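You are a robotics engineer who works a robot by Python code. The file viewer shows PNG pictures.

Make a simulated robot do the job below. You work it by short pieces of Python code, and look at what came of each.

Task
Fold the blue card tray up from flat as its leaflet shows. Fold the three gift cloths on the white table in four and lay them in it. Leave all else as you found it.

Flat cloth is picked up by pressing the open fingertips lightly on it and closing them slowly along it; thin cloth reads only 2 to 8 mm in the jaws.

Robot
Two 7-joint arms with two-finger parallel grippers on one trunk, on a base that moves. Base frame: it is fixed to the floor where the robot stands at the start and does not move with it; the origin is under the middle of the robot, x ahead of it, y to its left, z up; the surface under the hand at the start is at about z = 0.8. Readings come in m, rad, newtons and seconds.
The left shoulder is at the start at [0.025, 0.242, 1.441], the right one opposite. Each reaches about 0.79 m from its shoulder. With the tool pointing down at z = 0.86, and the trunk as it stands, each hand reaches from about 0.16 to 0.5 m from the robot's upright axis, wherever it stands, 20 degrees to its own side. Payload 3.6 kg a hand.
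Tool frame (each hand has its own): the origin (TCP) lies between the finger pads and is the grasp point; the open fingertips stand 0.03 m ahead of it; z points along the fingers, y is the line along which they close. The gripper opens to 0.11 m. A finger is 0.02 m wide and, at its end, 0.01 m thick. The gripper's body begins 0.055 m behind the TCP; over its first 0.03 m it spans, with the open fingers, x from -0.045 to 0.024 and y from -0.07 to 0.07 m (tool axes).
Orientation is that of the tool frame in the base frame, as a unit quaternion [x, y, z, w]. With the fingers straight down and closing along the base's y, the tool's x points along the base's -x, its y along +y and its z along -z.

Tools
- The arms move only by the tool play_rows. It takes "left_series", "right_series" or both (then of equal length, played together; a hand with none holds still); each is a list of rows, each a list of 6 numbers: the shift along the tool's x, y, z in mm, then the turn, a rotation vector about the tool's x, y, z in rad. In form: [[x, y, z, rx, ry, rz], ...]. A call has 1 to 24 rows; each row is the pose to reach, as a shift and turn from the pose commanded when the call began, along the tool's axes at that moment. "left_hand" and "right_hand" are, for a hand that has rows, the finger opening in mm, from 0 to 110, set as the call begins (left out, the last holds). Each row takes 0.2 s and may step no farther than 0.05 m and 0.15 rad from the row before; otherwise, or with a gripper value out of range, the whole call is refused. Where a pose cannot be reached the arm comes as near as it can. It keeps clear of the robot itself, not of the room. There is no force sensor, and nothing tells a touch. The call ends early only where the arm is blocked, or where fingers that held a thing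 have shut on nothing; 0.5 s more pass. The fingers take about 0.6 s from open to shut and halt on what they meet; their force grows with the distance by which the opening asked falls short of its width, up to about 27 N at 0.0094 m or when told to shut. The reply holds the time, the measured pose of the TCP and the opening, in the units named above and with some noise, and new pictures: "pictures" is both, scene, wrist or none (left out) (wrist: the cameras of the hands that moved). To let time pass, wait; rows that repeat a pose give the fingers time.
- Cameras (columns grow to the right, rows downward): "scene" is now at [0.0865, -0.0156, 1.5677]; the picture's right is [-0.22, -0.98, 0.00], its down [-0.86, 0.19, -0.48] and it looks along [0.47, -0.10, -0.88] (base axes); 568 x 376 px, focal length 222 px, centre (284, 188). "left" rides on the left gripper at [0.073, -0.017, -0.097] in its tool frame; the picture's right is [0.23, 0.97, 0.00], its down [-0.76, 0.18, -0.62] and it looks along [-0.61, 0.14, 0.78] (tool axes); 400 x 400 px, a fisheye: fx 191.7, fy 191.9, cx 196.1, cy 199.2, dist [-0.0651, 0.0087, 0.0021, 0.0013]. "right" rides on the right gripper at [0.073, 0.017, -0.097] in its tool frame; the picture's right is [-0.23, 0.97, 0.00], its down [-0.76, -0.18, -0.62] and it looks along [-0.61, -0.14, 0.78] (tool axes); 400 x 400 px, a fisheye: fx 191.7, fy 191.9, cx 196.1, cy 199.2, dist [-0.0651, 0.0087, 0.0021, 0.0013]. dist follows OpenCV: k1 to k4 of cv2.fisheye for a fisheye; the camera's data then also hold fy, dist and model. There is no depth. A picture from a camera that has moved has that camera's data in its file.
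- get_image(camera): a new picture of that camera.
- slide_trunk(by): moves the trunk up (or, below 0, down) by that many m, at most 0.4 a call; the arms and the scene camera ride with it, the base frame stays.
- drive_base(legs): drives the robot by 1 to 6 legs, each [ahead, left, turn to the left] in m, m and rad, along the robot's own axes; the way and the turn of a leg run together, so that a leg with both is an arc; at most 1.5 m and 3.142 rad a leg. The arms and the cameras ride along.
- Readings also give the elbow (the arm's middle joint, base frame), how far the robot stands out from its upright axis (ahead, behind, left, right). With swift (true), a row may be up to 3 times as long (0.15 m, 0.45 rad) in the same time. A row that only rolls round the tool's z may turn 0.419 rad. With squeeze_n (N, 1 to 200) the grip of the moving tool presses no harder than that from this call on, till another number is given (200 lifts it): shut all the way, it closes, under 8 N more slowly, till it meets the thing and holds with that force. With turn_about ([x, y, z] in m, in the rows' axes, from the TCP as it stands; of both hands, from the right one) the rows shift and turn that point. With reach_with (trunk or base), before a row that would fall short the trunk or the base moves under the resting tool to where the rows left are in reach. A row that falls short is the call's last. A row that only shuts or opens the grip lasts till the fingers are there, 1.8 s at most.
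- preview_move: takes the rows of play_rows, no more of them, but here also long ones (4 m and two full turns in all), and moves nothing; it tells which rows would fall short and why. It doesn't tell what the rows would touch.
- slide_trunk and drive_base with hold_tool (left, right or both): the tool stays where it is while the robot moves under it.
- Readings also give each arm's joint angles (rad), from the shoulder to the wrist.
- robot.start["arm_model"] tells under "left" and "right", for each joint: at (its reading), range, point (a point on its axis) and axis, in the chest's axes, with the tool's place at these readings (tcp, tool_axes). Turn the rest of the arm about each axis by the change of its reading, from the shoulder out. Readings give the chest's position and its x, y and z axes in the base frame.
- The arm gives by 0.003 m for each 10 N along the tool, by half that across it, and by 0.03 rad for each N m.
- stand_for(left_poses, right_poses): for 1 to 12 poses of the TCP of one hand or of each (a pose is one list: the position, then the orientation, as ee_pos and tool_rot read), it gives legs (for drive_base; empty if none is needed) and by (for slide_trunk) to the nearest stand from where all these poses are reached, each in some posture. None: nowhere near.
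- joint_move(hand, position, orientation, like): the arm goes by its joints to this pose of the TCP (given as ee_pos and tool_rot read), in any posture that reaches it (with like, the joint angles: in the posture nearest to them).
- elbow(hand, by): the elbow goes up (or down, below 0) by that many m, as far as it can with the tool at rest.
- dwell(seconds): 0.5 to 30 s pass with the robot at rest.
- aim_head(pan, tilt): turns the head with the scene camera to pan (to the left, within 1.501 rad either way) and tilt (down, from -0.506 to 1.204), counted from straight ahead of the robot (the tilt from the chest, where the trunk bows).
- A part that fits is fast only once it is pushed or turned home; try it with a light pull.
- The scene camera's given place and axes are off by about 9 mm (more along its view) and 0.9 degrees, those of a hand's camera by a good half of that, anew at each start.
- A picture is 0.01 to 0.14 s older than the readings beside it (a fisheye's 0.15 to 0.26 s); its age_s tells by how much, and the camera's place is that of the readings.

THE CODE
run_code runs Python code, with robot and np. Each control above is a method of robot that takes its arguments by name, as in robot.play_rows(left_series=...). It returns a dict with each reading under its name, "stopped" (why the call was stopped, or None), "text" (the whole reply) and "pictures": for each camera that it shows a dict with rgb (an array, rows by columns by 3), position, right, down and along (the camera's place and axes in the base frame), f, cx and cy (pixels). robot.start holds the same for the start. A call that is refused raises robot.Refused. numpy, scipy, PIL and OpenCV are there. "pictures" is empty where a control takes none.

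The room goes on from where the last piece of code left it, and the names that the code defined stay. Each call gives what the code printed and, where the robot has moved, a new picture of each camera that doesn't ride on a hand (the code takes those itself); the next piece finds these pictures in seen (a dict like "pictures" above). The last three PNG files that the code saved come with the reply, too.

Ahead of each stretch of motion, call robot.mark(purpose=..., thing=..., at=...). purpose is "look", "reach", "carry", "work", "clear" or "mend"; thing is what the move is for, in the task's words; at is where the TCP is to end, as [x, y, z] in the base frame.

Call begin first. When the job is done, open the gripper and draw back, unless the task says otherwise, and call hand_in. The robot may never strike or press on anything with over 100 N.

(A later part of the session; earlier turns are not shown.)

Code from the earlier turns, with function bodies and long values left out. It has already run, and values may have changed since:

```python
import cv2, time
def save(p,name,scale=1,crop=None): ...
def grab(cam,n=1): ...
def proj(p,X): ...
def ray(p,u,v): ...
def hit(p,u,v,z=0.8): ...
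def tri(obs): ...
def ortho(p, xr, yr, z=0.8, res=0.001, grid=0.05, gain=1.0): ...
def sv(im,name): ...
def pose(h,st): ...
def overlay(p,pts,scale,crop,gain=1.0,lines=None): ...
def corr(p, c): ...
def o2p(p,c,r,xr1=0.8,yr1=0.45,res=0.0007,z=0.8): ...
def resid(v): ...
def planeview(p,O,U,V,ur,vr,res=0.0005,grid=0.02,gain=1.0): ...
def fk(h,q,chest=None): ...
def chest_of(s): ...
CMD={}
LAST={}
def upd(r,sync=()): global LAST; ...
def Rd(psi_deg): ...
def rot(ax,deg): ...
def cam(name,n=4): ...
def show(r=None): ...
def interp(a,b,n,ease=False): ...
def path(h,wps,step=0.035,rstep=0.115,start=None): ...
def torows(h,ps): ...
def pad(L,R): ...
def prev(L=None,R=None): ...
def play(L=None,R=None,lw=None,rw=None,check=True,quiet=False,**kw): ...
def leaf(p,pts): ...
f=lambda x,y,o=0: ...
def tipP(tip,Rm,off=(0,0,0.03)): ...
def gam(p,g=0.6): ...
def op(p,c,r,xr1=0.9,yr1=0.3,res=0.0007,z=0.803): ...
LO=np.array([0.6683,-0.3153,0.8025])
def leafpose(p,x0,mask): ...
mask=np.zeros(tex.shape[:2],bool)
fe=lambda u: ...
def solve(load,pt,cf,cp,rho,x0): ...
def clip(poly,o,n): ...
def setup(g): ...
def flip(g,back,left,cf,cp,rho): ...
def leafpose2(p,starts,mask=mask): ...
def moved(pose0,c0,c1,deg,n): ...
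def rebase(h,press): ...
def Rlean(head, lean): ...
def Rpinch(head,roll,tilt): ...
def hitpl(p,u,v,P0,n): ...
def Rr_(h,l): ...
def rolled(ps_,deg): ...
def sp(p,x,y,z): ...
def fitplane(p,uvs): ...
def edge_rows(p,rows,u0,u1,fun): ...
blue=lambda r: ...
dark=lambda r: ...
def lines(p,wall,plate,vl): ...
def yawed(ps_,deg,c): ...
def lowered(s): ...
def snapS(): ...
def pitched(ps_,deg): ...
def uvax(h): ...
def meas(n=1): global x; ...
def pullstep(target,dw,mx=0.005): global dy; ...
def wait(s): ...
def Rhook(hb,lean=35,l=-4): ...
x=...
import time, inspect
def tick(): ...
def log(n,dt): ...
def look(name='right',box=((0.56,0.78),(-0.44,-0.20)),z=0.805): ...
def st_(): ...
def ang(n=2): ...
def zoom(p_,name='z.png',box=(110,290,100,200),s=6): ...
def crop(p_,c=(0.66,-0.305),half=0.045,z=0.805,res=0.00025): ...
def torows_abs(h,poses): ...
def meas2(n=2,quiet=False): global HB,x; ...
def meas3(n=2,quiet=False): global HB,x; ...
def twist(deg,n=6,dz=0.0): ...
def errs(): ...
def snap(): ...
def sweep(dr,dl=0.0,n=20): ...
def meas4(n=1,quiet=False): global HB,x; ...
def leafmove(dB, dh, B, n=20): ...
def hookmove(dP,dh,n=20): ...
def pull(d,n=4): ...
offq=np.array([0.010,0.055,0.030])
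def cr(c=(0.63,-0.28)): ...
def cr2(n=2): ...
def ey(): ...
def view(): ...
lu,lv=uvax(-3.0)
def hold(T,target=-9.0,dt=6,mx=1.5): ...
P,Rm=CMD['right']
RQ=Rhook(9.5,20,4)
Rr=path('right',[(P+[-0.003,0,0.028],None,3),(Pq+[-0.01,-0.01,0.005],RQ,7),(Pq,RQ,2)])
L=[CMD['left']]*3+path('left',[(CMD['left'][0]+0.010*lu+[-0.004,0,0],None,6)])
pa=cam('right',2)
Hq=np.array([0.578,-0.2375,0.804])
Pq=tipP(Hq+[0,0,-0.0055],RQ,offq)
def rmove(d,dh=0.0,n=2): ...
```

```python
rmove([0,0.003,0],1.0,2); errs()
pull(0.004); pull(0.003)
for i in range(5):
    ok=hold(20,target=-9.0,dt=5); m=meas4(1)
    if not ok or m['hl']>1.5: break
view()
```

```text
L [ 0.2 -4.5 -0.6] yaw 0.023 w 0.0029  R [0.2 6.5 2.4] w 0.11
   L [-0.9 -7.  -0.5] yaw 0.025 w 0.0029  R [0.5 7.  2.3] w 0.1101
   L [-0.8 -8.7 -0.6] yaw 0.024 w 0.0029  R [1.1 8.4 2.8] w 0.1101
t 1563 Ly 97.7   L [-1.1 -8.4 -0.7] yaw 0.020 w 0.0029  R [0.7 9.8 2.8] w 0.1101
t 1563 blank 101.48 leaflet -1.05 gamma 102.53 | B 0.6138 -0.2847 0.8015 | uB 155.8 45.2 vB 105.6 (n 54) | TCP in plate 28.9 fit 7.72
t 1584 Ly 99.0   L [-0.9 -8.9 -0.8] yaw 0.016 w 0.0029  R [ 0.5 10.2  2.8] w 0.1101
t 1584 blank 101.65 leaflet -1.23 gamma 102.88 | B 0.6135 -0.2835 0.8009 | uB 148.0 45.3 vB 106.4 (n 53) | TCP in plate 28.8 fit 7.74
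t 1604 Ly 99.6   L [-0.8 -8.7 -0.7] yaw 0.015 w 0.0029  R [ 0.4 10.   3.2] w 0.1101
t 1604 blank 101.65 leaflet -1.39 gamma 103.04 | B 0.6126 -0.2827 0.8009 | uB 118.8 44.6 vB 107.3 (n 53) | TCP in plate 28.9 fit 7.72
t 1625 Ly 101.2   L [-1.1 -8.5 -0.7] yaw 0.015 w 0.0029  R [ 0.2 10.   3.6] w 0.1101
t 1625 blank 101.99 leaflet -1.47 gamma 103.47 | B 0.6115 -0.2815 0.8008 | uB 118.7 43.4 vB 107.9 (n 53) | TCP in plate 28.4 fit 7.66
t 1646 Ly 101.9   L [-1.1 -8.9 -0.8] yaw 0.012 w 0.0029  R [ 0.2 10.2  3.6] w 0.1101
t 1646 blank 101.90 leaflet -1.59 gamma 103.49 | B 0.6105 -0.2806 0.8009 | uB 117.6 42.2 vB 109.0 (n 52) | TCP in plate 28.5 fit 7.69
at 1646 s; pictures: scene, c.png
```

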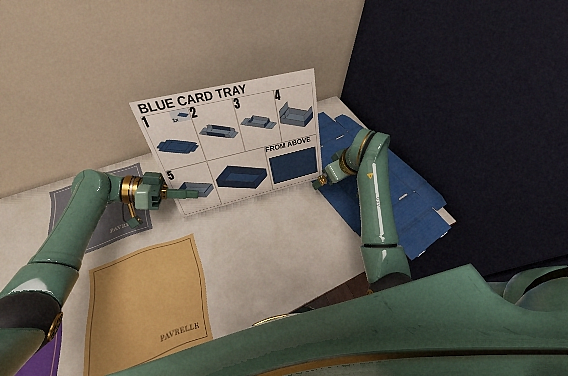

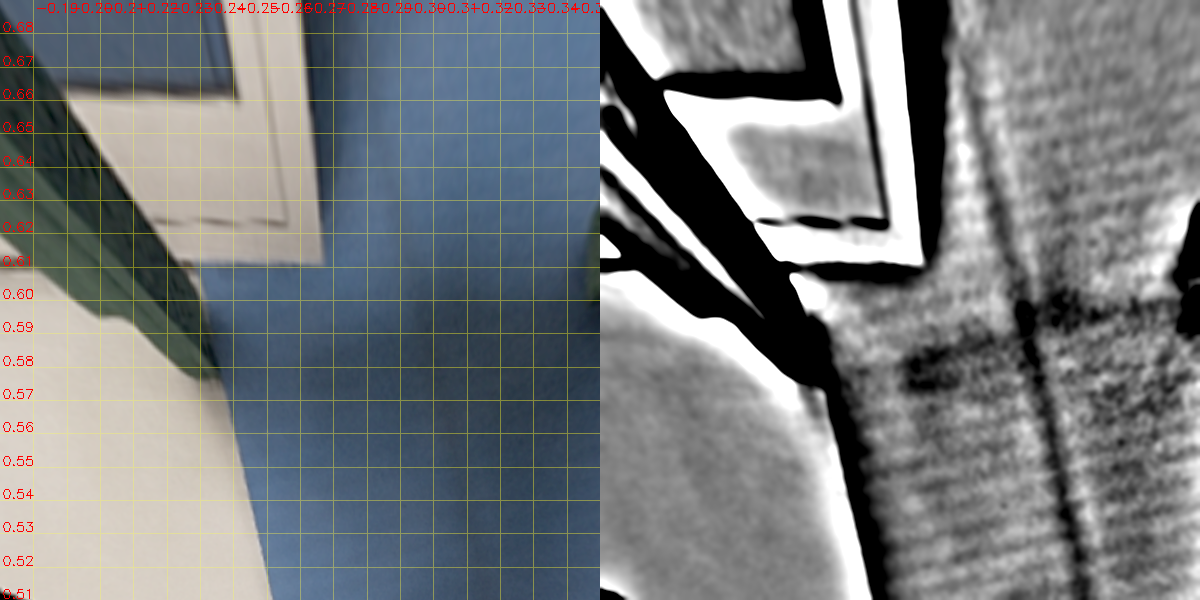

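```python
def run(n,T=30,target=-9.5):
    t0=time.time()
    for i in range(n):
        ok=hold(T,target=target,dt=6,mx=0.9); 
        global m
        m=meas4(1)
        eR=(pose('right',LAST)[0]-CMD['right'][0])*1000
        if not ok or m['hl']>2.0 or eR[2]>5.5 or m['vB']>143: break
    print('real %.0f'%(time.time()-t0)); view()
run(7)
```

```text
t 1677 Ly 103.4   L [-1.7 -9.3 -0.8] yaw 0.010 w 0.0029  R [ 0.4 10.4  3.6] w 0.1101
t 1677 blank 101.95 leaflet -1.71 gamma 103.66 | B 0.6091 -0.2793 0.8011 | uB 116.8 40.8 vB 110.5 (n 53) | TCP in plate 28.2 fit 7.63
t 1708 Ly 104.1   L [-1.8 -9.2 -1. ] yaw 0.006 w 0.0029  R [ 0.8 10.2  3.5] w 0.1101
t 1708 blank 101.85 leaflet -1.80 gamma 103.66 | B 0.6087 -0.2786 0.8008 | uB 116.0 39.8 vB 111.6 (n 52) | TCP in plate 28.1 fit 7.61
t 1738 Ly 104.8   L [-2.1 -9.2 -0.7] yaw 0.006 w 0.0029  R [ 1.2 10.2  3.4] w 0.1101
t 1738 blank 101.75 leaflet -1.95 gamma 103.70 | B 0.6075 -0.2776 0.8008 | uB 114.4 38.3 vB 113.2 (n 52) | TCP in plate 28.4 fit 7.61
t 1769 Ly 105.7   L [-2.1 -9.3 -0.8] yaw 0.003 w 0.0029  R [ 1.4 10.   3.4] w 0.1101
t 1769 blank 101.80 leaflet -2.12 gamma 103.92 | B 0.6063 -0.2767 0.8009 | uB 113.2 37.5 vB 114.3 (n 53) | TCP in plate 28.2 fit 7.58
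t 1799 Ly 106.1   L [-1.8 -9.5 -0.8] yaw -0.000 w 0.0029  R [ 1.6 10.1  3.4] w 0.1101
t 1799 blank 101.68 leaflet -2.34 gamma 104.02 | B 0.6051 -0.2759 0.8010 | uB 35.5 35.6 vB 115.8 (n 52) | TCP in plate 28.4 fit 7.57
t 1830 Ly 107.2   L [-2.  -9.3 -0.9] yaw -0.003 w 0.0029  R [ 1.7 10.1  3.3] w 0.1101
t 1830 blank 101.71 leaflet -2.52 gamma 104.23 | B 0.6038 -0.2749 0.8010 | uB 34.0 34.5 vB 117.0 (n 52) | TCP in plate 28.2 fit 7.67
t 1861 Ly 107.9   L [-2.2 -9.4 -1. ] yaw -0.006 w 0.0029  R [ 1.8 10.   3.3] w 0.1101
t 1861 blank 101.59 leaflet -2.65 gamma 104.24 | B 0.6027 -0.2740 0.8009 | uB 33.8 33.5 vB 118.4 (n 51) | TCP in plate 28.3 fit 7.78
real 349
at 1861 s; pictures: scene, c.png
```

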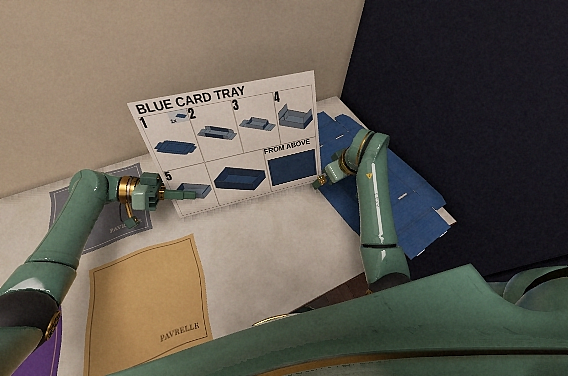

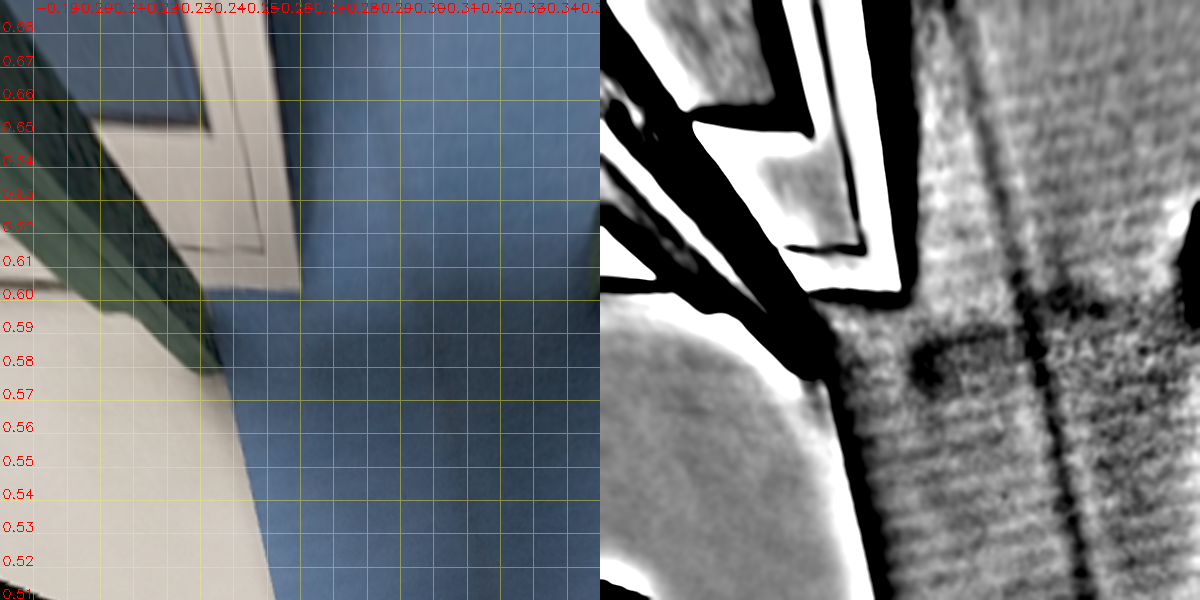

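```python
run(5,T=54)
```

```text
t 1916 Ly 109.6   L [-2.7 -9.2 -0.8] yaw -0.009 w 0.0029  R [1.9 9.8 3.2] w 0.1101
t 1916 blank 101.62 leaflet -2.95 gamma 104.58 | B 0.6004 -0.2723 0.8010 | uB 33.0 32.7 vB 120.6 (n 53) | TCP in plate 28.0 fit 7.57
t 1970 Ly 110.6   L [-2.6 -8.6 -0.8] yaw -0.013 w 0.0029  R [2.2 9.2 3.2] w 0.1101
t 1970 blank 101.45 leaflet -3.28 gamma 104.73 | B 0.5988 -0.2711 0.8009 | uB 32.5 32.1 vB 122.9 (n 52) | TCP in plate 28.0 fit 7.53
t 2026 Ly 112.6   L [-3.1 -9.3 -0.8] yaw -0.015 w 0.0029  R [1.6 9.  3. ] w 0.1101
t 2026 blank 101.33 leaflet -3.39 gamma 104.72 | B 0.5971 -0.2691 0.8011 | uB 32.3 119.4 vB 125.5 (n 51) | TCP in plate 27.8 fit 7.57
t 2081 Ly 114.4   L [-3.3 -9.2 -0.7] yaw -0.013 w 0.0029  R [1.8 9.1 2.8] w 0.1101
t 2081 blank 101.36 leaflet -3.38 gamma 104.74 | B 0.5972 -0.2673 0.8010 | uB 32.5 118.6 vB 127.6 (n 51) | TCP in plate 27.8 fit 7.70
t 2137 Ly 117.4   L [-3.1 -9.2 -0.6] yaw -0.010 w 0.0029  R [1.9 9.2 2.8] w 0.1101
t 2137 blank 101.50 leaflet -3.39 gamma 104.89 | B 0.5974 -0.2648 0.8010 | uB 32.4 118.0 vB 129.7 (n 50) | TCP in plate 27.3 fit 7.54
real 422
at 2137 s; pictures: scene, c.png
```

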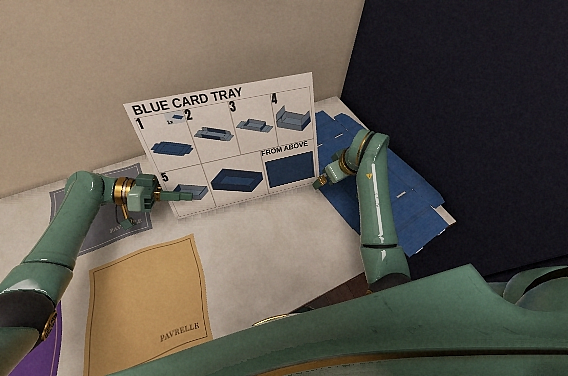

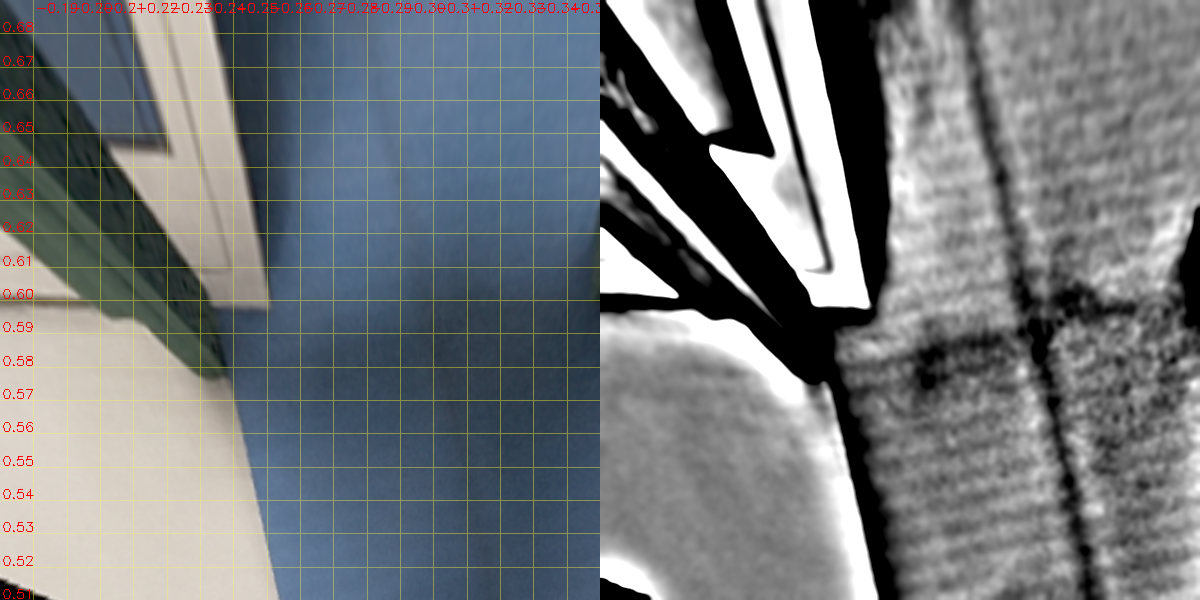

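```python
run(6,T=48)
```

```text
t 2187 Ly 119.6   L [-3. -9. -1.] yaw -0.008 w 0.0029  R [1.8 9.3 2.9] w 0.1101
t 2187 blank 101.61 leaflet -3.42 gamma 105.02 | B 0.5975 -0.2628 0.8009 | uB 107.6 87.4 vB 131.7 (n 49) | TCP in plate 27.1 fit 7.40
t 2237 Ly 122.3   L [-2.7 -9.1 -0.9] yaw -0.009 w 0.0029  R [1.8 9.5 2.9] w 0.1101
t 2237 blank 101.83 leaflet -3.48 gamma 105.31 | B 0.5978 -0.2605 0.8008 | uB 108.8 121.7 vB 133.5 (n 48) | TCP in plate 26.7 fit 7.36
t 2287 Ly 124.5   L [-2.9 -8.9 -0.9] yaw -0.009 w 0.0029  R [1.8 9.5 3. ] w 0.1101
t 2287 blank 101.95 leaflet -3.44 gamma 105.38 | B 0.5978 -0.2584 0.8008 | uB 109.8 122.0 vB 135.5 (n 48) | TCP in plate 26.6 fit 7.35
t 2337 Ly 127.2   L [-2.9 -9.4 -1. ] yaw -0.010 w 0.0029  R [1.8 9.5 3.1] w 0.1101
t 2337 blank 101.97 leaflet -3.42 gamma 105.39 | B 0.5979 -0.2563 0.8008 | uB 110.2 127.9 vB 137.6 (n 47) | TCP in plate 26.0 fit 7.37
t 2387 Ly 129.7   L [-2.8 -9.1 -1. ] yaw -0.008 w 0.0029  R [1.7 9.5 3.1] w 0.1101
t 2387 blank 102.07 leaflet -3.46 gamma 105.54 | B 0.5980 -0.2542 0.8009 | uB 110.8 126.6 vB 139.5 (n 47) | TCP in plate 25.5 fit 7.37
t 2437 Ly 132.2   L [-2.7 -9.  -1. ] yaw -0.007 w 0.0029  R [1.9 9.4 3.1] w 0.1101
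t 2437 blank 102.77 leaflet -3.43 gamma 106.20 | B 0.5984 -0.2522 0.8008 | uB 112.6 129.9 vB 140.6 (n 46) | TCP in plate 25.1 fit 7.34
real 536
at 2437 s; pictures: scene, c.png
```

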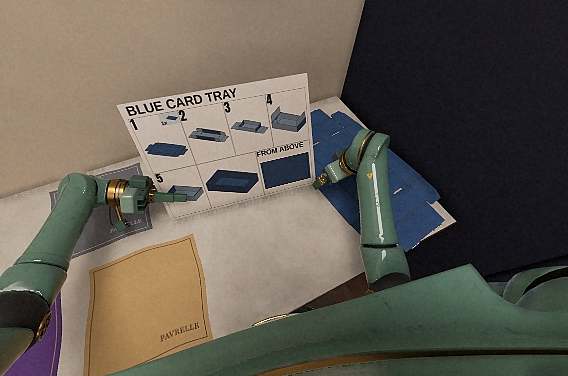

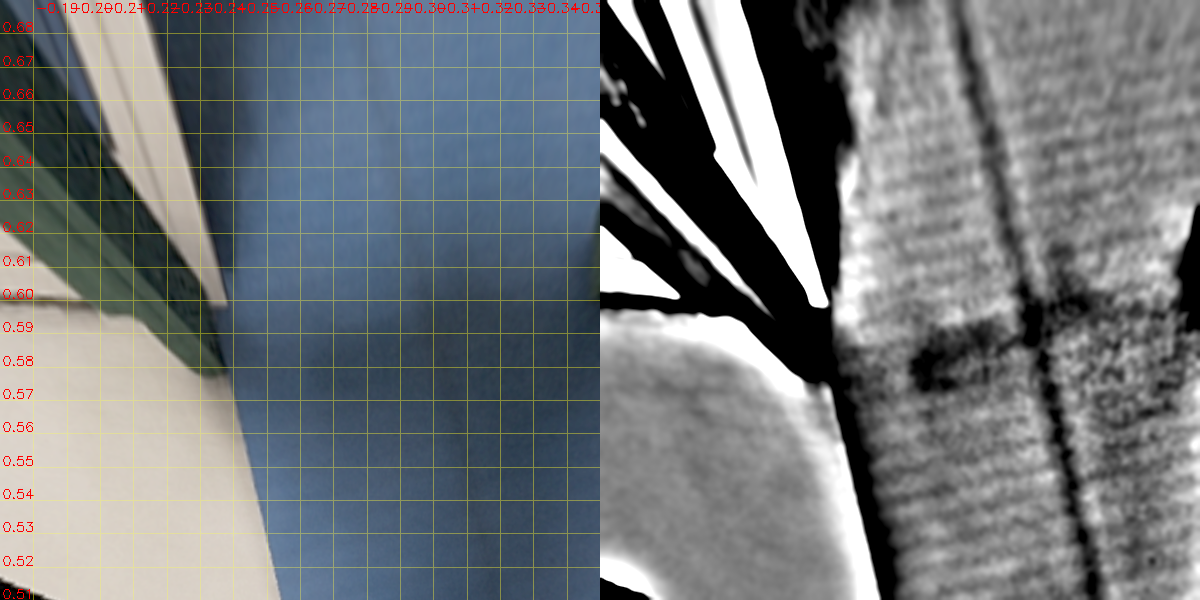

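```python
t0=time.time()
for i in range(8):
    ok=hold(24,target=-8.0,dt=4,mx=0.7); m=meas4(1)
    if not ok: break
print('real %.0f'%(time.time()-t0)); view()
```

```text
t 2461 Ly 133.0   L [-2.2 -8.2 -0.9] yaw -0.005 w 0.0029  R [1.8 9.1 3. ] w 0.1101
t 2461 blank 102.22 leaflet -3.43 gamma 105.65 | B 0.5987 -0.2518 0.8008 | uB 112.3 125.4 vB 142.1 (n 46) | TCP in plate 24.7 fit 7.41
t 2485 Ly 133.3   L [-2.3 -7.9 -0.8] yaw -0.005 w 0.0029  R [1.9 8.8 2.8] w 0.1101
t 2485 blank 101.92 leaflet -3.44 gamma 105.36 | B 0.5989 -0.2513 0.8008 | uB 111.9 91.6 vB 143.3 (n 45) | TCP in plate 24.9 fit 7.36
change!
t 2493 Ly 137.3   L [-0.3 -3.9 -0.5] yaw 0.015 w 0.003  R [0.2 6.2 2.9] w 0.11
t 2493 blank 101.71 leaflet -1.85 gamma 103.57 | B 0.6104 -0.2507 0.8023 | uB 124.4 136.9 vB 144.4 (n 41) | TCP in plate 22.8 fit 7.21
real 111
at 2493 s; pictures: scene, c.png
```

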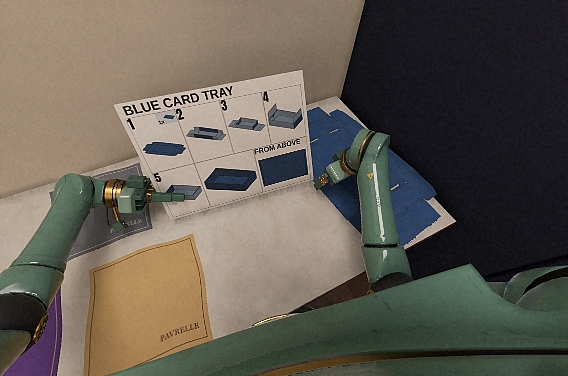

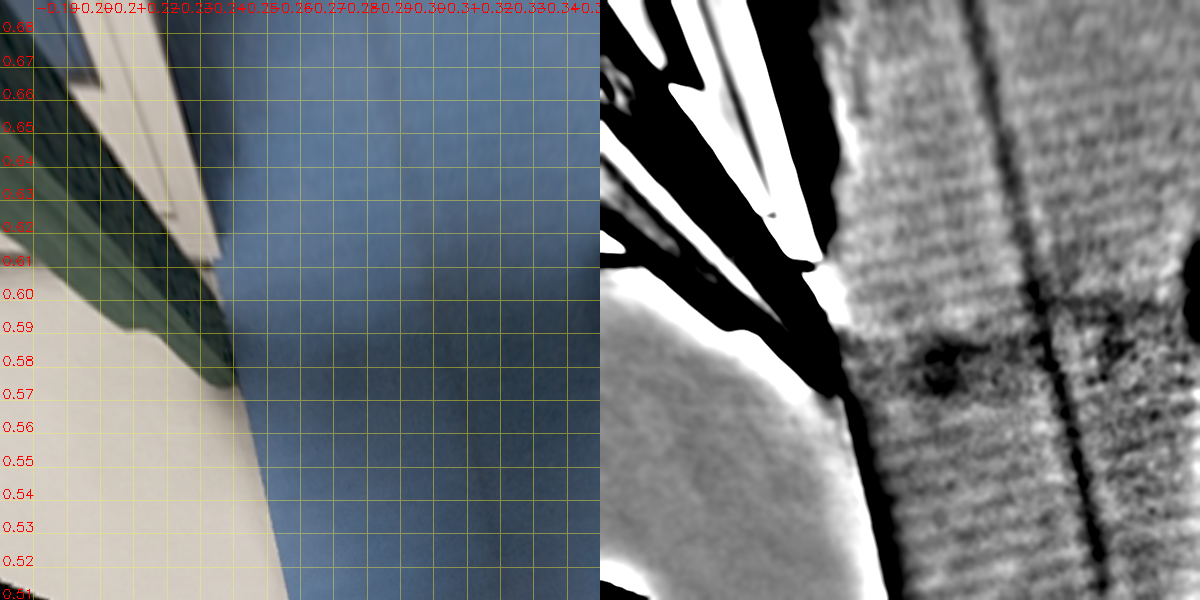

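```python
for k in range(4):
    pull(0.005,3)
    if ey()<-10: break
wait(1); errs(); m=meas4(1); view()
```

```text
L [ 0.1 -5.  -0.8] yaw 0.025 w 0.003  R [0.1 6.7 2.7] w 0.11
   L [ 0.7 -5.5 -1.1] yaw 0.036 w 0.003  R [-0.1  7.8  2.8] w 0.1101
   L [ 0.4 -6.1 -0.9] yaw 0.040 w 0.0033  R [0.1 8.6 2.7] w 0.1101
   L [ 1.2 -5.6 -1. ] yaw 0.045 w 0.0036  R [-0.   9.5  2.6] w 0.1101
   L [ 1.4 -4.5 -0.9] yaw 0.048 w 0.0035  R [-0.8  9.   2.4] w 0.1101
t 2498 blank 105.64 leaflet 1.52 gamma 104.12 | B 0.6377 -0.2380 0.8006 | uB 159.8 147.7 vB 143.0 (n 41) | TCP in plate 18.0 fit 7.70
at 2498 s; pictures: scene, c.png
```

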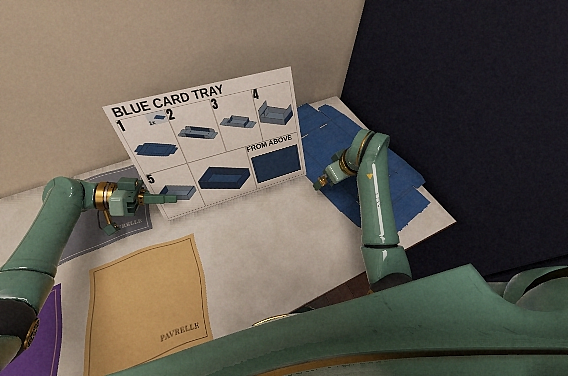

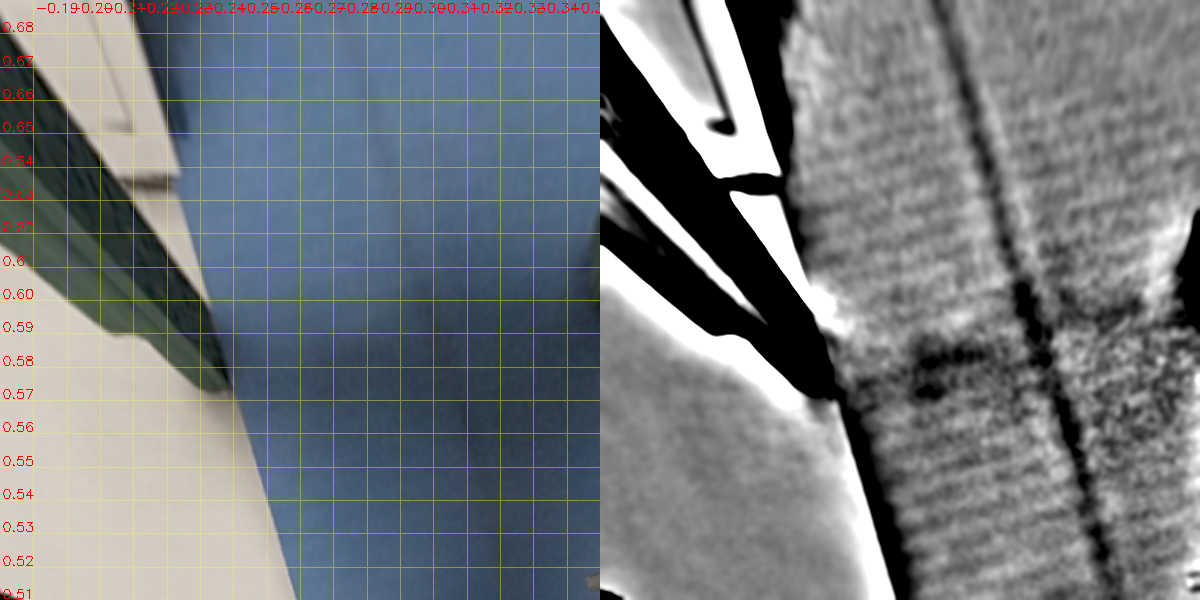

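```python
B=m['B'].copy(); lu,lv=uvax(m['hl'])
def rolled(ps_,deg,c,ax): Q=rot(ax,deg); return (c+Q@(ps_[0]-c),Q@ps_[1])
robot.mark(purpose='work',thing='blue card tray',at=list(CMD['left'][0]+[0,0,0.04]))
L0=yawed(CMD['left'],2.5,CMD['left'][0])
L=[]
for k in range(1,11):
    q=rolled(yawed(CMD['left'],2.5*k/10,CMD['left'][0]),5.5*k/10,B,lv); L.append((q[0]-0.003*lu*k/10,q[1]))
play(L,None,quiet=True); errs()
wait(1.5); errs()
x[:3]=B-LO
p=cam('scene',1); save(p,'s.png',2); view()
```

```text
L [-1.  -5.8 -2.8] yaw 0.020 w 0.0029  R [-0.9  9.5  2.2] w 0.1101
   L [-1.  -5.6 -2.8] yaw 0.020 w 0.0029  R [-0.9  9.5  2.2] w 0.1101
at 2502 s; pictures: scene, s.png, c.png
```

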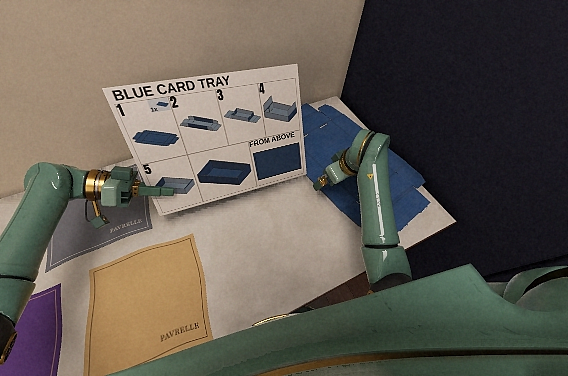

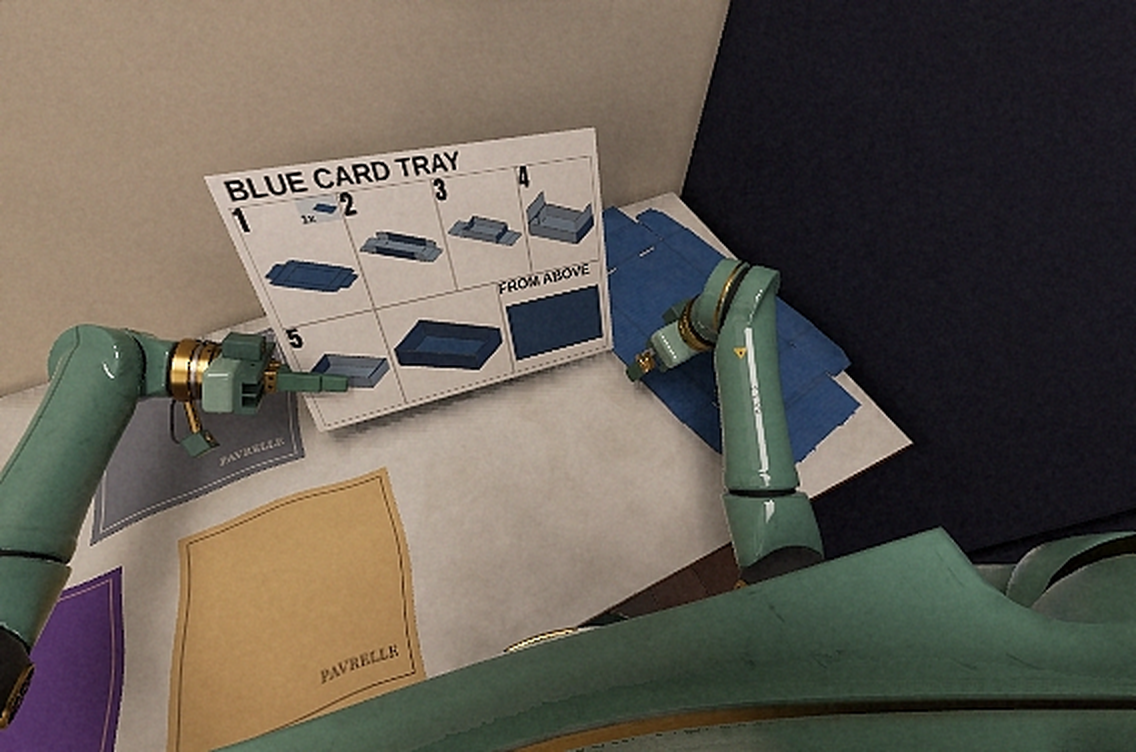

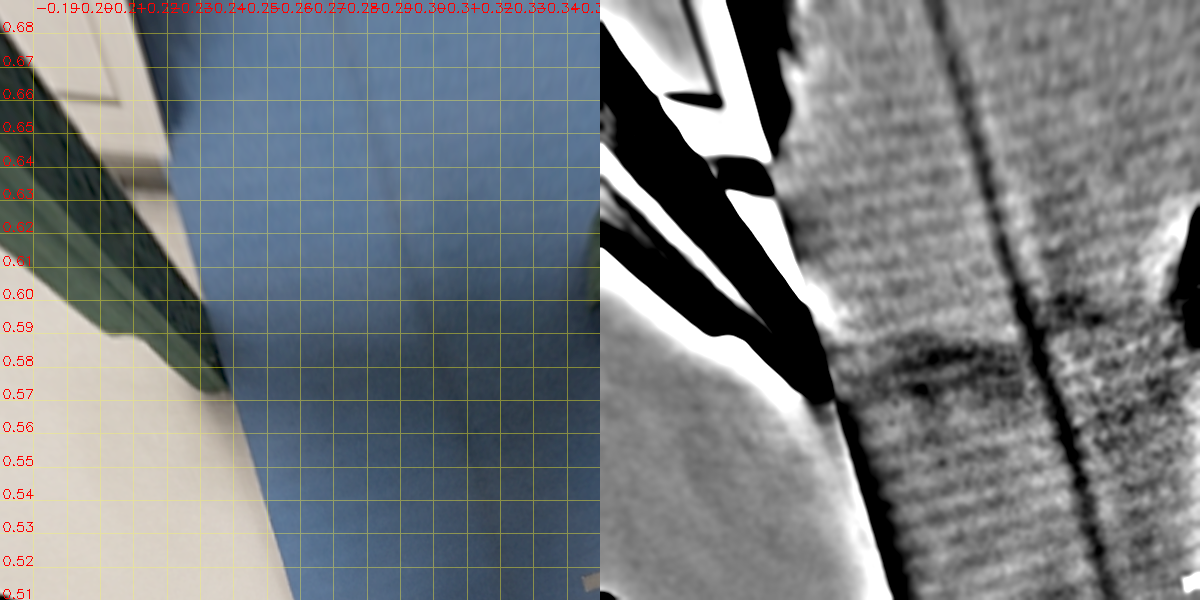

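```python
for i in range(12):
    e=ey(); d=np.clip((e+7.5)*1.4,0,1.2)/1000
    if d>0.0003: play(path('left',[(CMD['left'][0]-d*lu,None,1)]),None,quiet=True,check=False)
    wait(3); print('t %.0f Ly %.1f'%(LAST['t'],pose('left',LAST)[0][1]*1000),end=''); errs()
    if ey()>-4.0: break
view()
```

```text
t 2506 Ly 151.4   L [-1.4 -6.1 -3. ] yaw 0.022 w 0.0029  R [-0.9  9.5  2.1] w 0.1101
t 2509 Ly 151.7   L [-0.9 -7.  -2.6] yaw 0.019 w 0.0029  R [-0.9  9.5  2.1] w 0.1101
t 2512 Ly 152.3   L [-1.3 -7.1 -3.2] yaw 0.021 w 0.0029  R [-0.8  9.5  2.1] w 0.1101
t 2516 Ly 152.6   L [-1.8 -7.4 -2.6] yaw 0.019 w 0.0029  R [-0.8  9.5  2.2] w 0.1101
t 2519 Ly 161.7   L [-0.7  1.7 -0.2] yaw 0.003 w 0.0029  R [0.2 3.7 3.2] w 0.11
at 2519 s; pictures: scene, c.png
```

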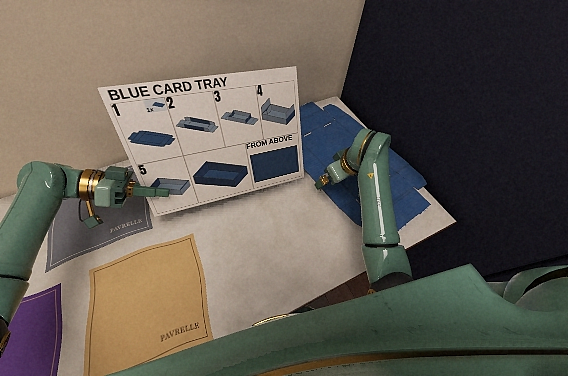

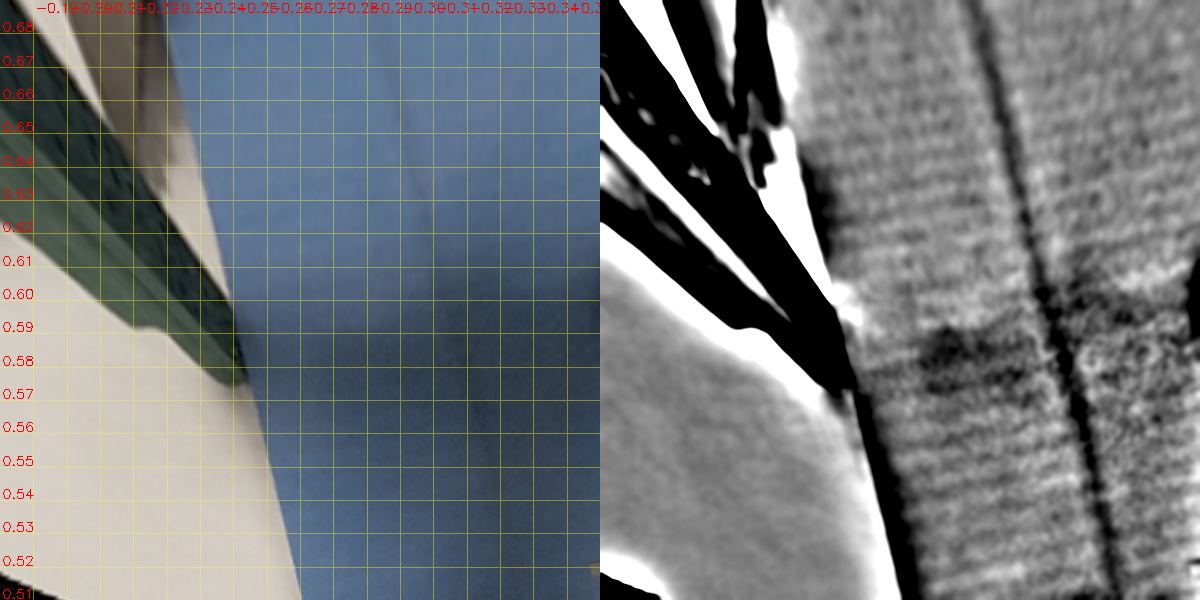

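```python
robot.mark(purpose='carry',thing='leaflet',at=[0.665,0.162,0.863])
Bc=np.array([0.637,-0.228,0.802])
L=[rolled(CMD['left'],-5.5*k/10,Bc,lv) for k in range(1,11)]
P,Rm=CMD['right']
Rr=path('right',[(P+[-0.004,0.008,0.03],None,3),(np.array([0.50,-0.36,0.90]),Rhook(45,10,0),7)])
play(L,Rr,rw=90)
x[:3]=Bc-LO; x[3:6]=[0,0,np.radians(-2.5)]; HB=103
m=meas4(2); sv(ortho(m['p'],(0.20,0.96),(-0.68,0.30),0.804,0.001,0.05),'o.png')
```

```text
left [0.6551 0.1677 0.8649] err mm [-0.3 -0.1  0.8] rot err [0.001 0.003 0.002] w 0.0029 elbow [0.4119, 0.3571, 1.001] q [0.634, 0.492, -0.387, 0.963, 2.494, -1.955, -0.565]
right [ 0.5012 -0.3599  0.8995] err mm [ 1.2  0.1 -0.5] rot err [ 0.     0.003 -0.001] w 0.09 elbow [0.2192, -0.3961, 0.9579] q [0.183, 0.487, 0.063, 2.082, 2.756, 2.613, 1.449]
t 2522.0 stopped None base [0.1509, 0.0017, -0.103] out [0.56, 0.3, 0.46, 0.46] chest [0.191, -0.0014, 1.2324]
t 2522 blank 100.29 leaflet 0.58 gamma 99.71 | B 0.6302 -0.2272 0.8041 | uB 130.3 132.2 vB 174.0 (n 47) | TCP in plate 17.4 fit 7.70
at 2522 s; pictures: scene, o.png
```

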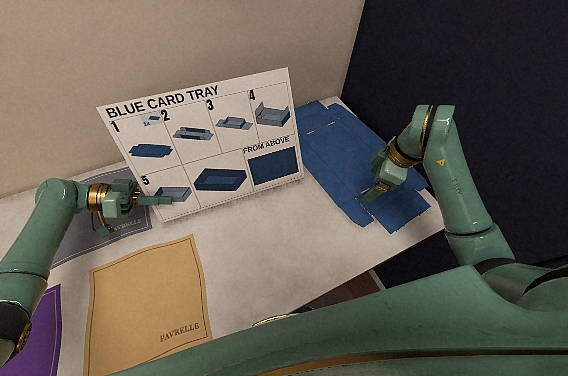

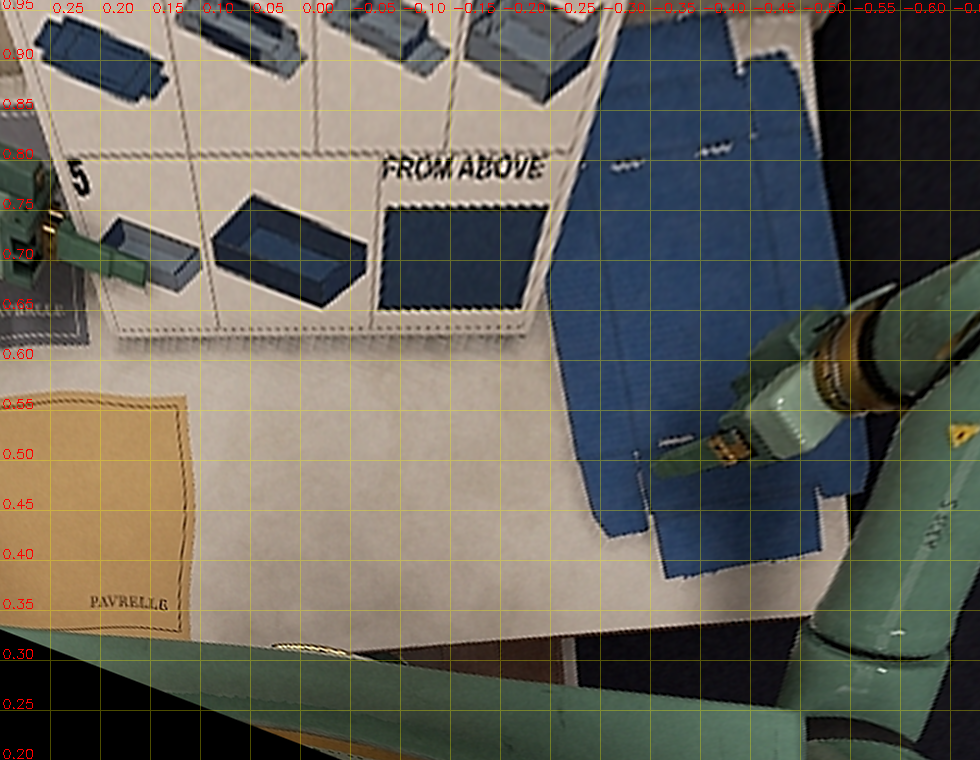

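```python
out=np.array([(-279,-82),(-216,-82),(-208,-87),(-225,-89),(-225,-128),(-203,-142),(-144,-147),(144,-147),(203,-142),(225,-128),(225,-89),(216,-82),(279,-82),(279,82),(216,82),(225,89),(225,128),(203,142),(144,147),(-144,147),(-203,142),(-225,128),(-225,89),(-216,82),(-279,82)])/1000
dense=np.vstack([out[i]+np.linspace(0,1,8,endpoint=False)[:,None]*(out[(i+1)%len(out)]-out[i]) for i in range(len(out))]+[np.c_[np.linspace(-.144,.144,40),np.full(40,s*.147)] for s in(1,-1)])
def bpts(c,h):
    eu,ev=uvax(h); return np.array(c)+dense[:,:1]*eu[:2]+dense[:,1:]*ev[:2]
def clear(c,h,Bl,hl,torso=(0.151,0.002)):
    P=bpts(c,h); lu_,lv_=uvax(hl); d=P-np.array(Bl); a=d@lu_[:2]; b=d@lv_[:2]
    dx=np.maximum(a,-0.412-a); dy=np.maximum(-b,b-0.18)
    leaf=np.where((dx>0)&(dy>0),np.hypot(dx,dy),np.maximum(dx,dy)).min()
    side=(P[:,1]-(-0.58+0.0787*(P[:,0]-0.35))).min()
    tor=(np.linalg.norm(P-np.array(torso),axis=1)-0.135).min()
    cloth=np.maximum(0.105-P[:,1],P[:,0]-0.57).min()
    edge=c[0]-(0.348-0.0787*(c[1]+0.56))
    return leaf,side,tor,cloth,edge
for Bl,hl in (((0.668,-0.227),3.8),):
  for h in (100,90,80,70,60,50,40,30,20,12,4.5):
    best=None
    for cx in np.arange(0.40,0.60,0.005):
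        for cy in np.arange(-0.42,-0.15,0.005):
            v=clear((cx,cy),h,Bl,hl); s=min(v[0]-0.005,v[1],v[2],v[3],v[4]-0.06)
            if best is None or s>best[0]: best=(s,cx,cy,v)
    print(h,np.round(best[:3],3),np.round(best[3],3))
```

```text
100 [ 0.026  0.435 -0.385] [0.031 0.027 0.153 0.315 0.101]
90 [ 0.03   0.425 -0.385] [0.035 0.031 0.12  0.343 0.091]
80 [ 0.028  0.42  -0.355] [0.033 0.031 0.069 0.285 0.088]
70 [ 0.03  0.43 -0.33] [0.035 0.03  0.031 0.232 0.1  ]
60 [ 0.022  0.47  -0.315] [0.028 0.022 0.024 0.196 0.141]
50 [ 0.021  0.47  -0.295] [0.032 0.021 0.021 0.157 0.143]
40 [ 0.015  0.49  -0.275] [0.02  0.018 0.016 0.114 0.164]
30 [ 0.014  0.495 -0.265] [0.022 0.016 0.014 0.087 0.17 ]
20 [ 0.026  0.485 -0.25 ] [0.033 0.028 0.026 0.065 0.161]
12 [ 0.032  0.48  -0.25 ] [0.042 0.032 0.033 0.065 0.156]
4.5 [ 0.041  0.475 -0.245] [0.047 0.045 0.041 0.065 0.152]
at 2522 s; pictures: none, as the robot has not moved
```

```python
def pinpose(c,h,z,lean=5,du=-0.035):
    eu,ev=uvax(h); Rm=Rhook(h,lean,0); t=np.array([c[0],c[1],0])+du*eu; t[2]=z
    return tipP(t,Rm),Rm
way=[((0.666,-0.395),100.2),((0.60,-0.395),97),((0.46,-0.388),92),((0.425,-0.36),80),((0.435,-0.332),70),((0.465,-0.315),60),((0.475,-0.296),50),((0.487,-0.277),40),((0.492,-0.263),30),((0.483,-0.247),20),((0.468,-0.228),11),((0.452,-0.208),4.5)]
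for c,h in way: print(c,h,np.round(clear(c,h,(0.630,-0.227) if h>91 else (0.668,-0.227),3.8),3))
zp=0.804
p0=pinpose(*way[0],zp+0.015)
Rr=path('right',[p0]); 
allp=path('right',[pinpose(c,h,zp) for c,h in way],start=p0,step=0.02,rstep=0.06)
print(len(Rr),len(allp),prev(None,Rr+allp[::3]))
robot.mark(purpose='reach',thing='blue card tray',at=list(p0[0]))
play(None,Rr+path('right',[pinpose(*way[0],zp+0.001)+(3,)],start=p0),rw=80)
```

```text
(0.666, -0.395) 100.2 [ 0.007 -0.002  0.277  0.324  0.331]
(0.6, -0.395) 97 [0.011 0.012 0.228 0.334 0.265]
(0.46, -0.388) 92 [0.011 0.03  0.139 0.341 0.126]
(0.425, -0.36) 80 [0.034 0.025 0.075 0.29  0.093]
(0.435, -0.332) 70 [0.035 0.027 0.034 0.234 0.105]
(0.465, -0.315) 60 [0.031 0.022 0.021 0.196 0.136]
(0.475, -0.296) 50 [0.03  0.019 0.026 0.158 0.148]
(0.487, -0.277) 40 [0.024 0.017 0.016 0.116 0.161]
(0.492, -0.263) 30 [0.023 0.018 0.011 0.085 0.167]
(0.483, -0.247) 20 [0.034 0.031 0.022 0.062 0.16 ]
(0.468, -0.228) 11 [0.05  0.055 0.015 0.043 0.146]
(0.452, -0.208) 4.5 [0.067 0.084 0.01  0.028 0.132]
9 40 every row is in reach
left [0.6546 0.1684 0.8645] err mm [-0.8  0.6  0.4] rot err [0.    0.002 0.003] w 0.0029 elbow [0.412, 0.357, 1.0022] q [0.634, 0.49, -0.387, 0.956, 2.494, -1.957, -0.569]
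right [ 0.6328 -0.4032  0.8368] err mm [0.8 0.6 1.9] rot err [ 0.001 -0.002  0.005] w 0.0799 elbow [0.3621, -0.3321, 0.988] q [0.667, 0.213, 0.129, 1.223, 2.473, 2.332, 0.248]
t 2524.9 stopped None base [0.1509, 0.0017, -0.103] out [0.58, 0.3, 0.46, 0.46] chest [0.19, -0.0009, 1.2325]
at 2525 s; pictures: scene
```

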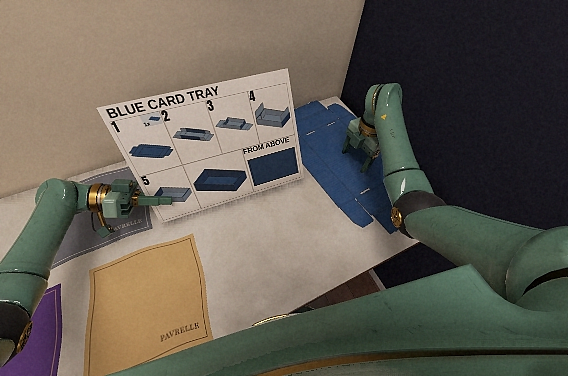

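```python
zp=0.8035
robot.mark(purpose='carry',thing='blue card tray',at=list(pinpose(*way[-1],zp)[0]))
play(None,path('right',[pinpose(*way[0],zp),pinpose((0.60,-0.397),96.5,zp),pinpose((0.53,-0.397),94.5,zp)],step=0.02,rstep=0.06),quiet=True); errs()
p=cam('scene',1); o=ortho(p,(0.15,0.96),(-0.68,0.20),0.803,0.001,0.05)
def draw(o,c,h,xr,yr,res):
    P=np.array(c)+out[:,:1]*uvax(h)[0][:2]+out[:,1:]*uvax(h)[1][:2]
    px=np.c_[(yr[1]-P[:,1])/res,(xr[1]-P[:,0])/res].round().astype(np.int32); o=o.copy(); cv2.polylines(o,[px],True,(255,0,0),1); return o
sv(draw(o,(0.53,-0.397),94.5,(0.15,0.96),(-0.68,0.20),0.001),'o.png')
```

```text
L [-0.9  0.5  0.2] yaw 0.003 w 0.0029  R [2.2 0.5 2.2] w 0.08
at 2527 s; pictures: scene, o.png
```

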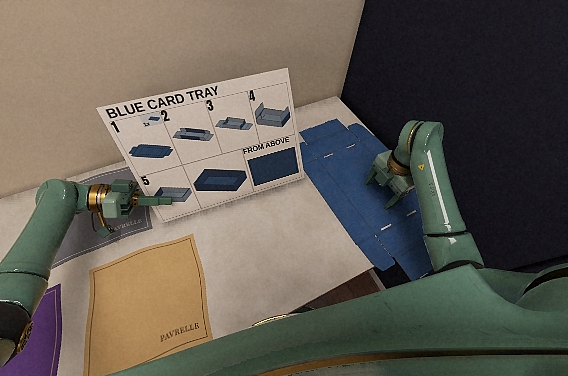

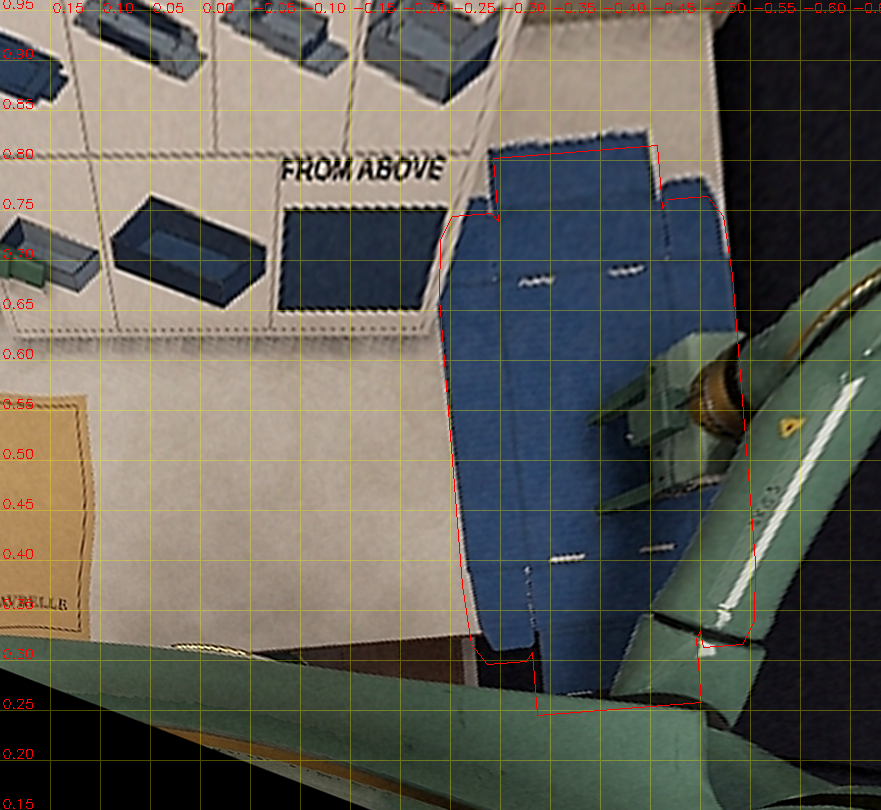

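```python
c0=(0.545,-0.397); h0=96.0; zp=0.802
def pinpose(c,h,z,lean=5,du=0.0):
    eu,ev=uvax(h); Rm=Rhook(h,lean,0); t=np.array([c[0],c[1],0])+du*eu; t[2]=z
    return tipP(t,Rm),Rm
P,Rm=CMD['right']
Rr=path('right',[(P+[0.01,0,0.012],None,2),pinpose(c0,h0,zp+0.012)+(4,),pinpose(c0,h0,zp)+(3,)])
L=leafmove((0.038,0.0),3.2,m['B'],9)
seg1=path('right',[pinpose(c,h,zp) for c,h in [((0.47,-0.392),92)]+way[3:7]],start=Rr[-1],step=0.015,rstep=0.06)
print(len(seg1),prev(L,Rr+seg1[1::2]))
play(L,Rr,quiet=True); errs()
play(None,seg1,quiet=True); errs()
p=cam('scene',1); o=ortho(p,(0.15,0.96),(-0.68,0.20),0.803,0.001,0.05)
sv(draw(o,*way[6],(0.15,0.96),(-0.68,0.20),0.001),'o.png')
```

```text
19 every row is in reach
   L [-0.8  0.6  0.5] yaw -0.003 w 0.0029  R [0.8 0.8 3.9] w 0.08
   L [-1.   0.4  0.6] yaw -0.003 w 0.0029  R [-0.  -1.   3.6] w 0.08
at 2534 s; pictures: scene, o.png
```

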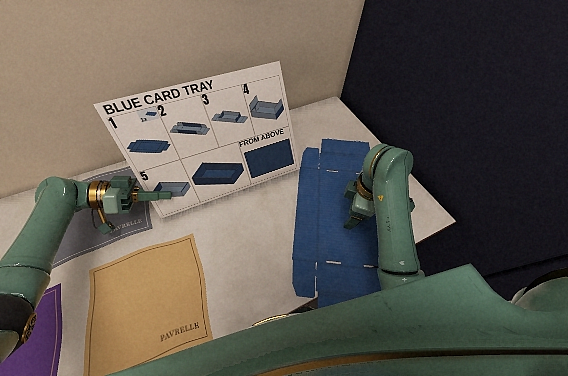

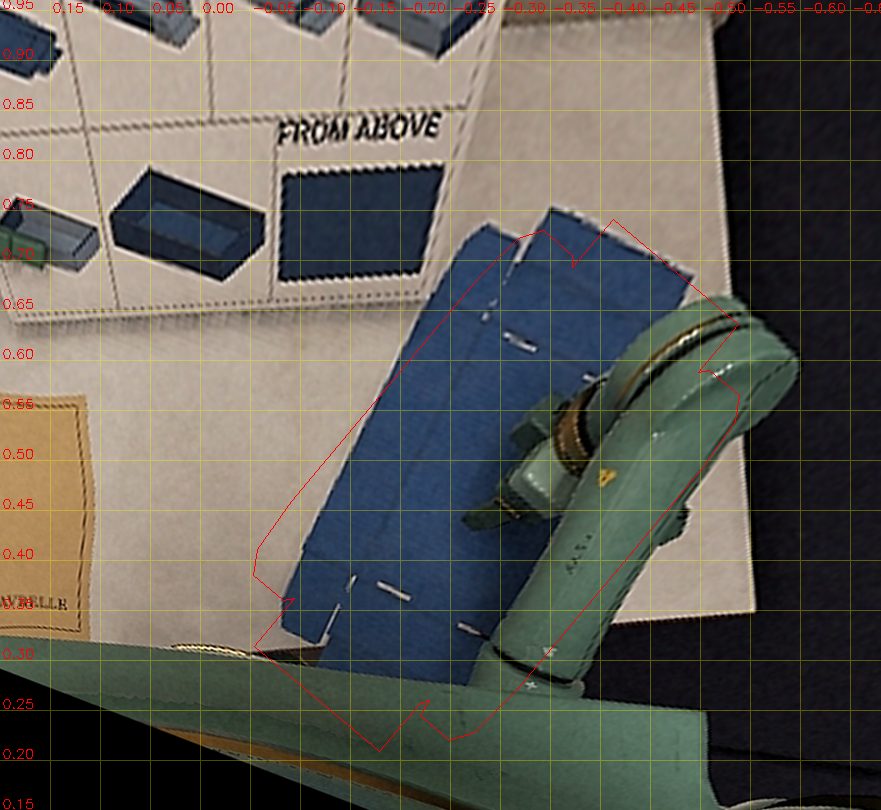

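```python
p=cam('scene',4)
o=ortho(p,(0.58,0.76),(-0.34,-0.14),0.803,0.00025,0.02); sv(o,'o.png')
pa=cam('right',1); save(pa,'r.png',2)
def fitblank(p_,c,h,z=0.803):
    # fit the flat blank's outline to blue/table edges
    from scipy.optimize import minimize
    res=0.001; xr=(c[0]-0.36,c[0]+0.36); yr=(c[1]-0.36,c[1]+0.36)
    im=ortho(p_,xr,yr,z,res,0).astype(float); bl=(im[...,2]-im[...,0])/(im.sum(2)+10)
    blue=(bl>0.07)&(im[...,2]>im[...,1]+8); tab=(bl<0.0)&(im[...,0]>im[...,1]+3)&(im.mean(2)>95)
    S=cv2.GaussianBlur(blue.astype(np.float32)-tab.astype(np.float32),(0,0),2.0)
    seg=[];nr=[]
    for i in range(len(out)):
        a,b=out[i],out[(i+1)%len(out)]; Ln=np.linalg.norm(b-a)
        if Ln<0.03: continue
        t=(b-a)/Ln
        for s in np.arange(0.004,Ln-0.003,0.004): seg.append(a+s*t); nr.append([t[1],-t[0]])
    seg=np.array(seg); nr=np.array(nr)
    from scipy.ndimage import map_coordinates
    def f(q,d):
        eu,ev=uvax(q[2]); sc=0
        for sg in(1,-1):
            Q=seg+sg*d*nr; P=q[:2]/1000+Q[:,:1]*eu[:2]+Q[:,1:]*ev[:2]
            sc+=sg*map_coordinates(S,[(xr[1]-P[:,0])/res,(yr[1]-P[:,1])/res],order=1).sum()
        return sc
    q=np.array([c[0]*1000,c[1]*1000,h])
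    for d in(0.015,0.006,0.002):
        q=minimize(f,q,args=(d,),method='Nelder-Mead',options=dict(initial_simplex=q+np.vstack([np.zeros(3),np.diag([d*700,d*700,d*250])]),xatol=0.02,fatol=0.01)).x
    return q[:2]/1000,q[2]
c1,h1=fitblank(p,(0.475,-0.296),63); print(c1,h1)
x[:3]+=[0.03,0,0]; x[5]+=np.radians(2); xx,e=leafpose(p,x[:6],mask); x=xx; Bl=LO+x[:3]; hl=3.8+np.degrees(x[5]); print(Bl,hl,clear(c1,h1,Bl[:2],hl))
```

```text
[ 0.4713 -0.2965] 63.17173118988958
[ 0.663  -0.2268  0.8051] 3.255461940451123 (np.float64(0.003392555653151605), np.float64(0.04640005745169806), np.float64(0.012072856089409972), np.float64(0.1831708425175506), np.float64(0.14408469311704425))
at 2534 s; pictures: o.png, r.png
```

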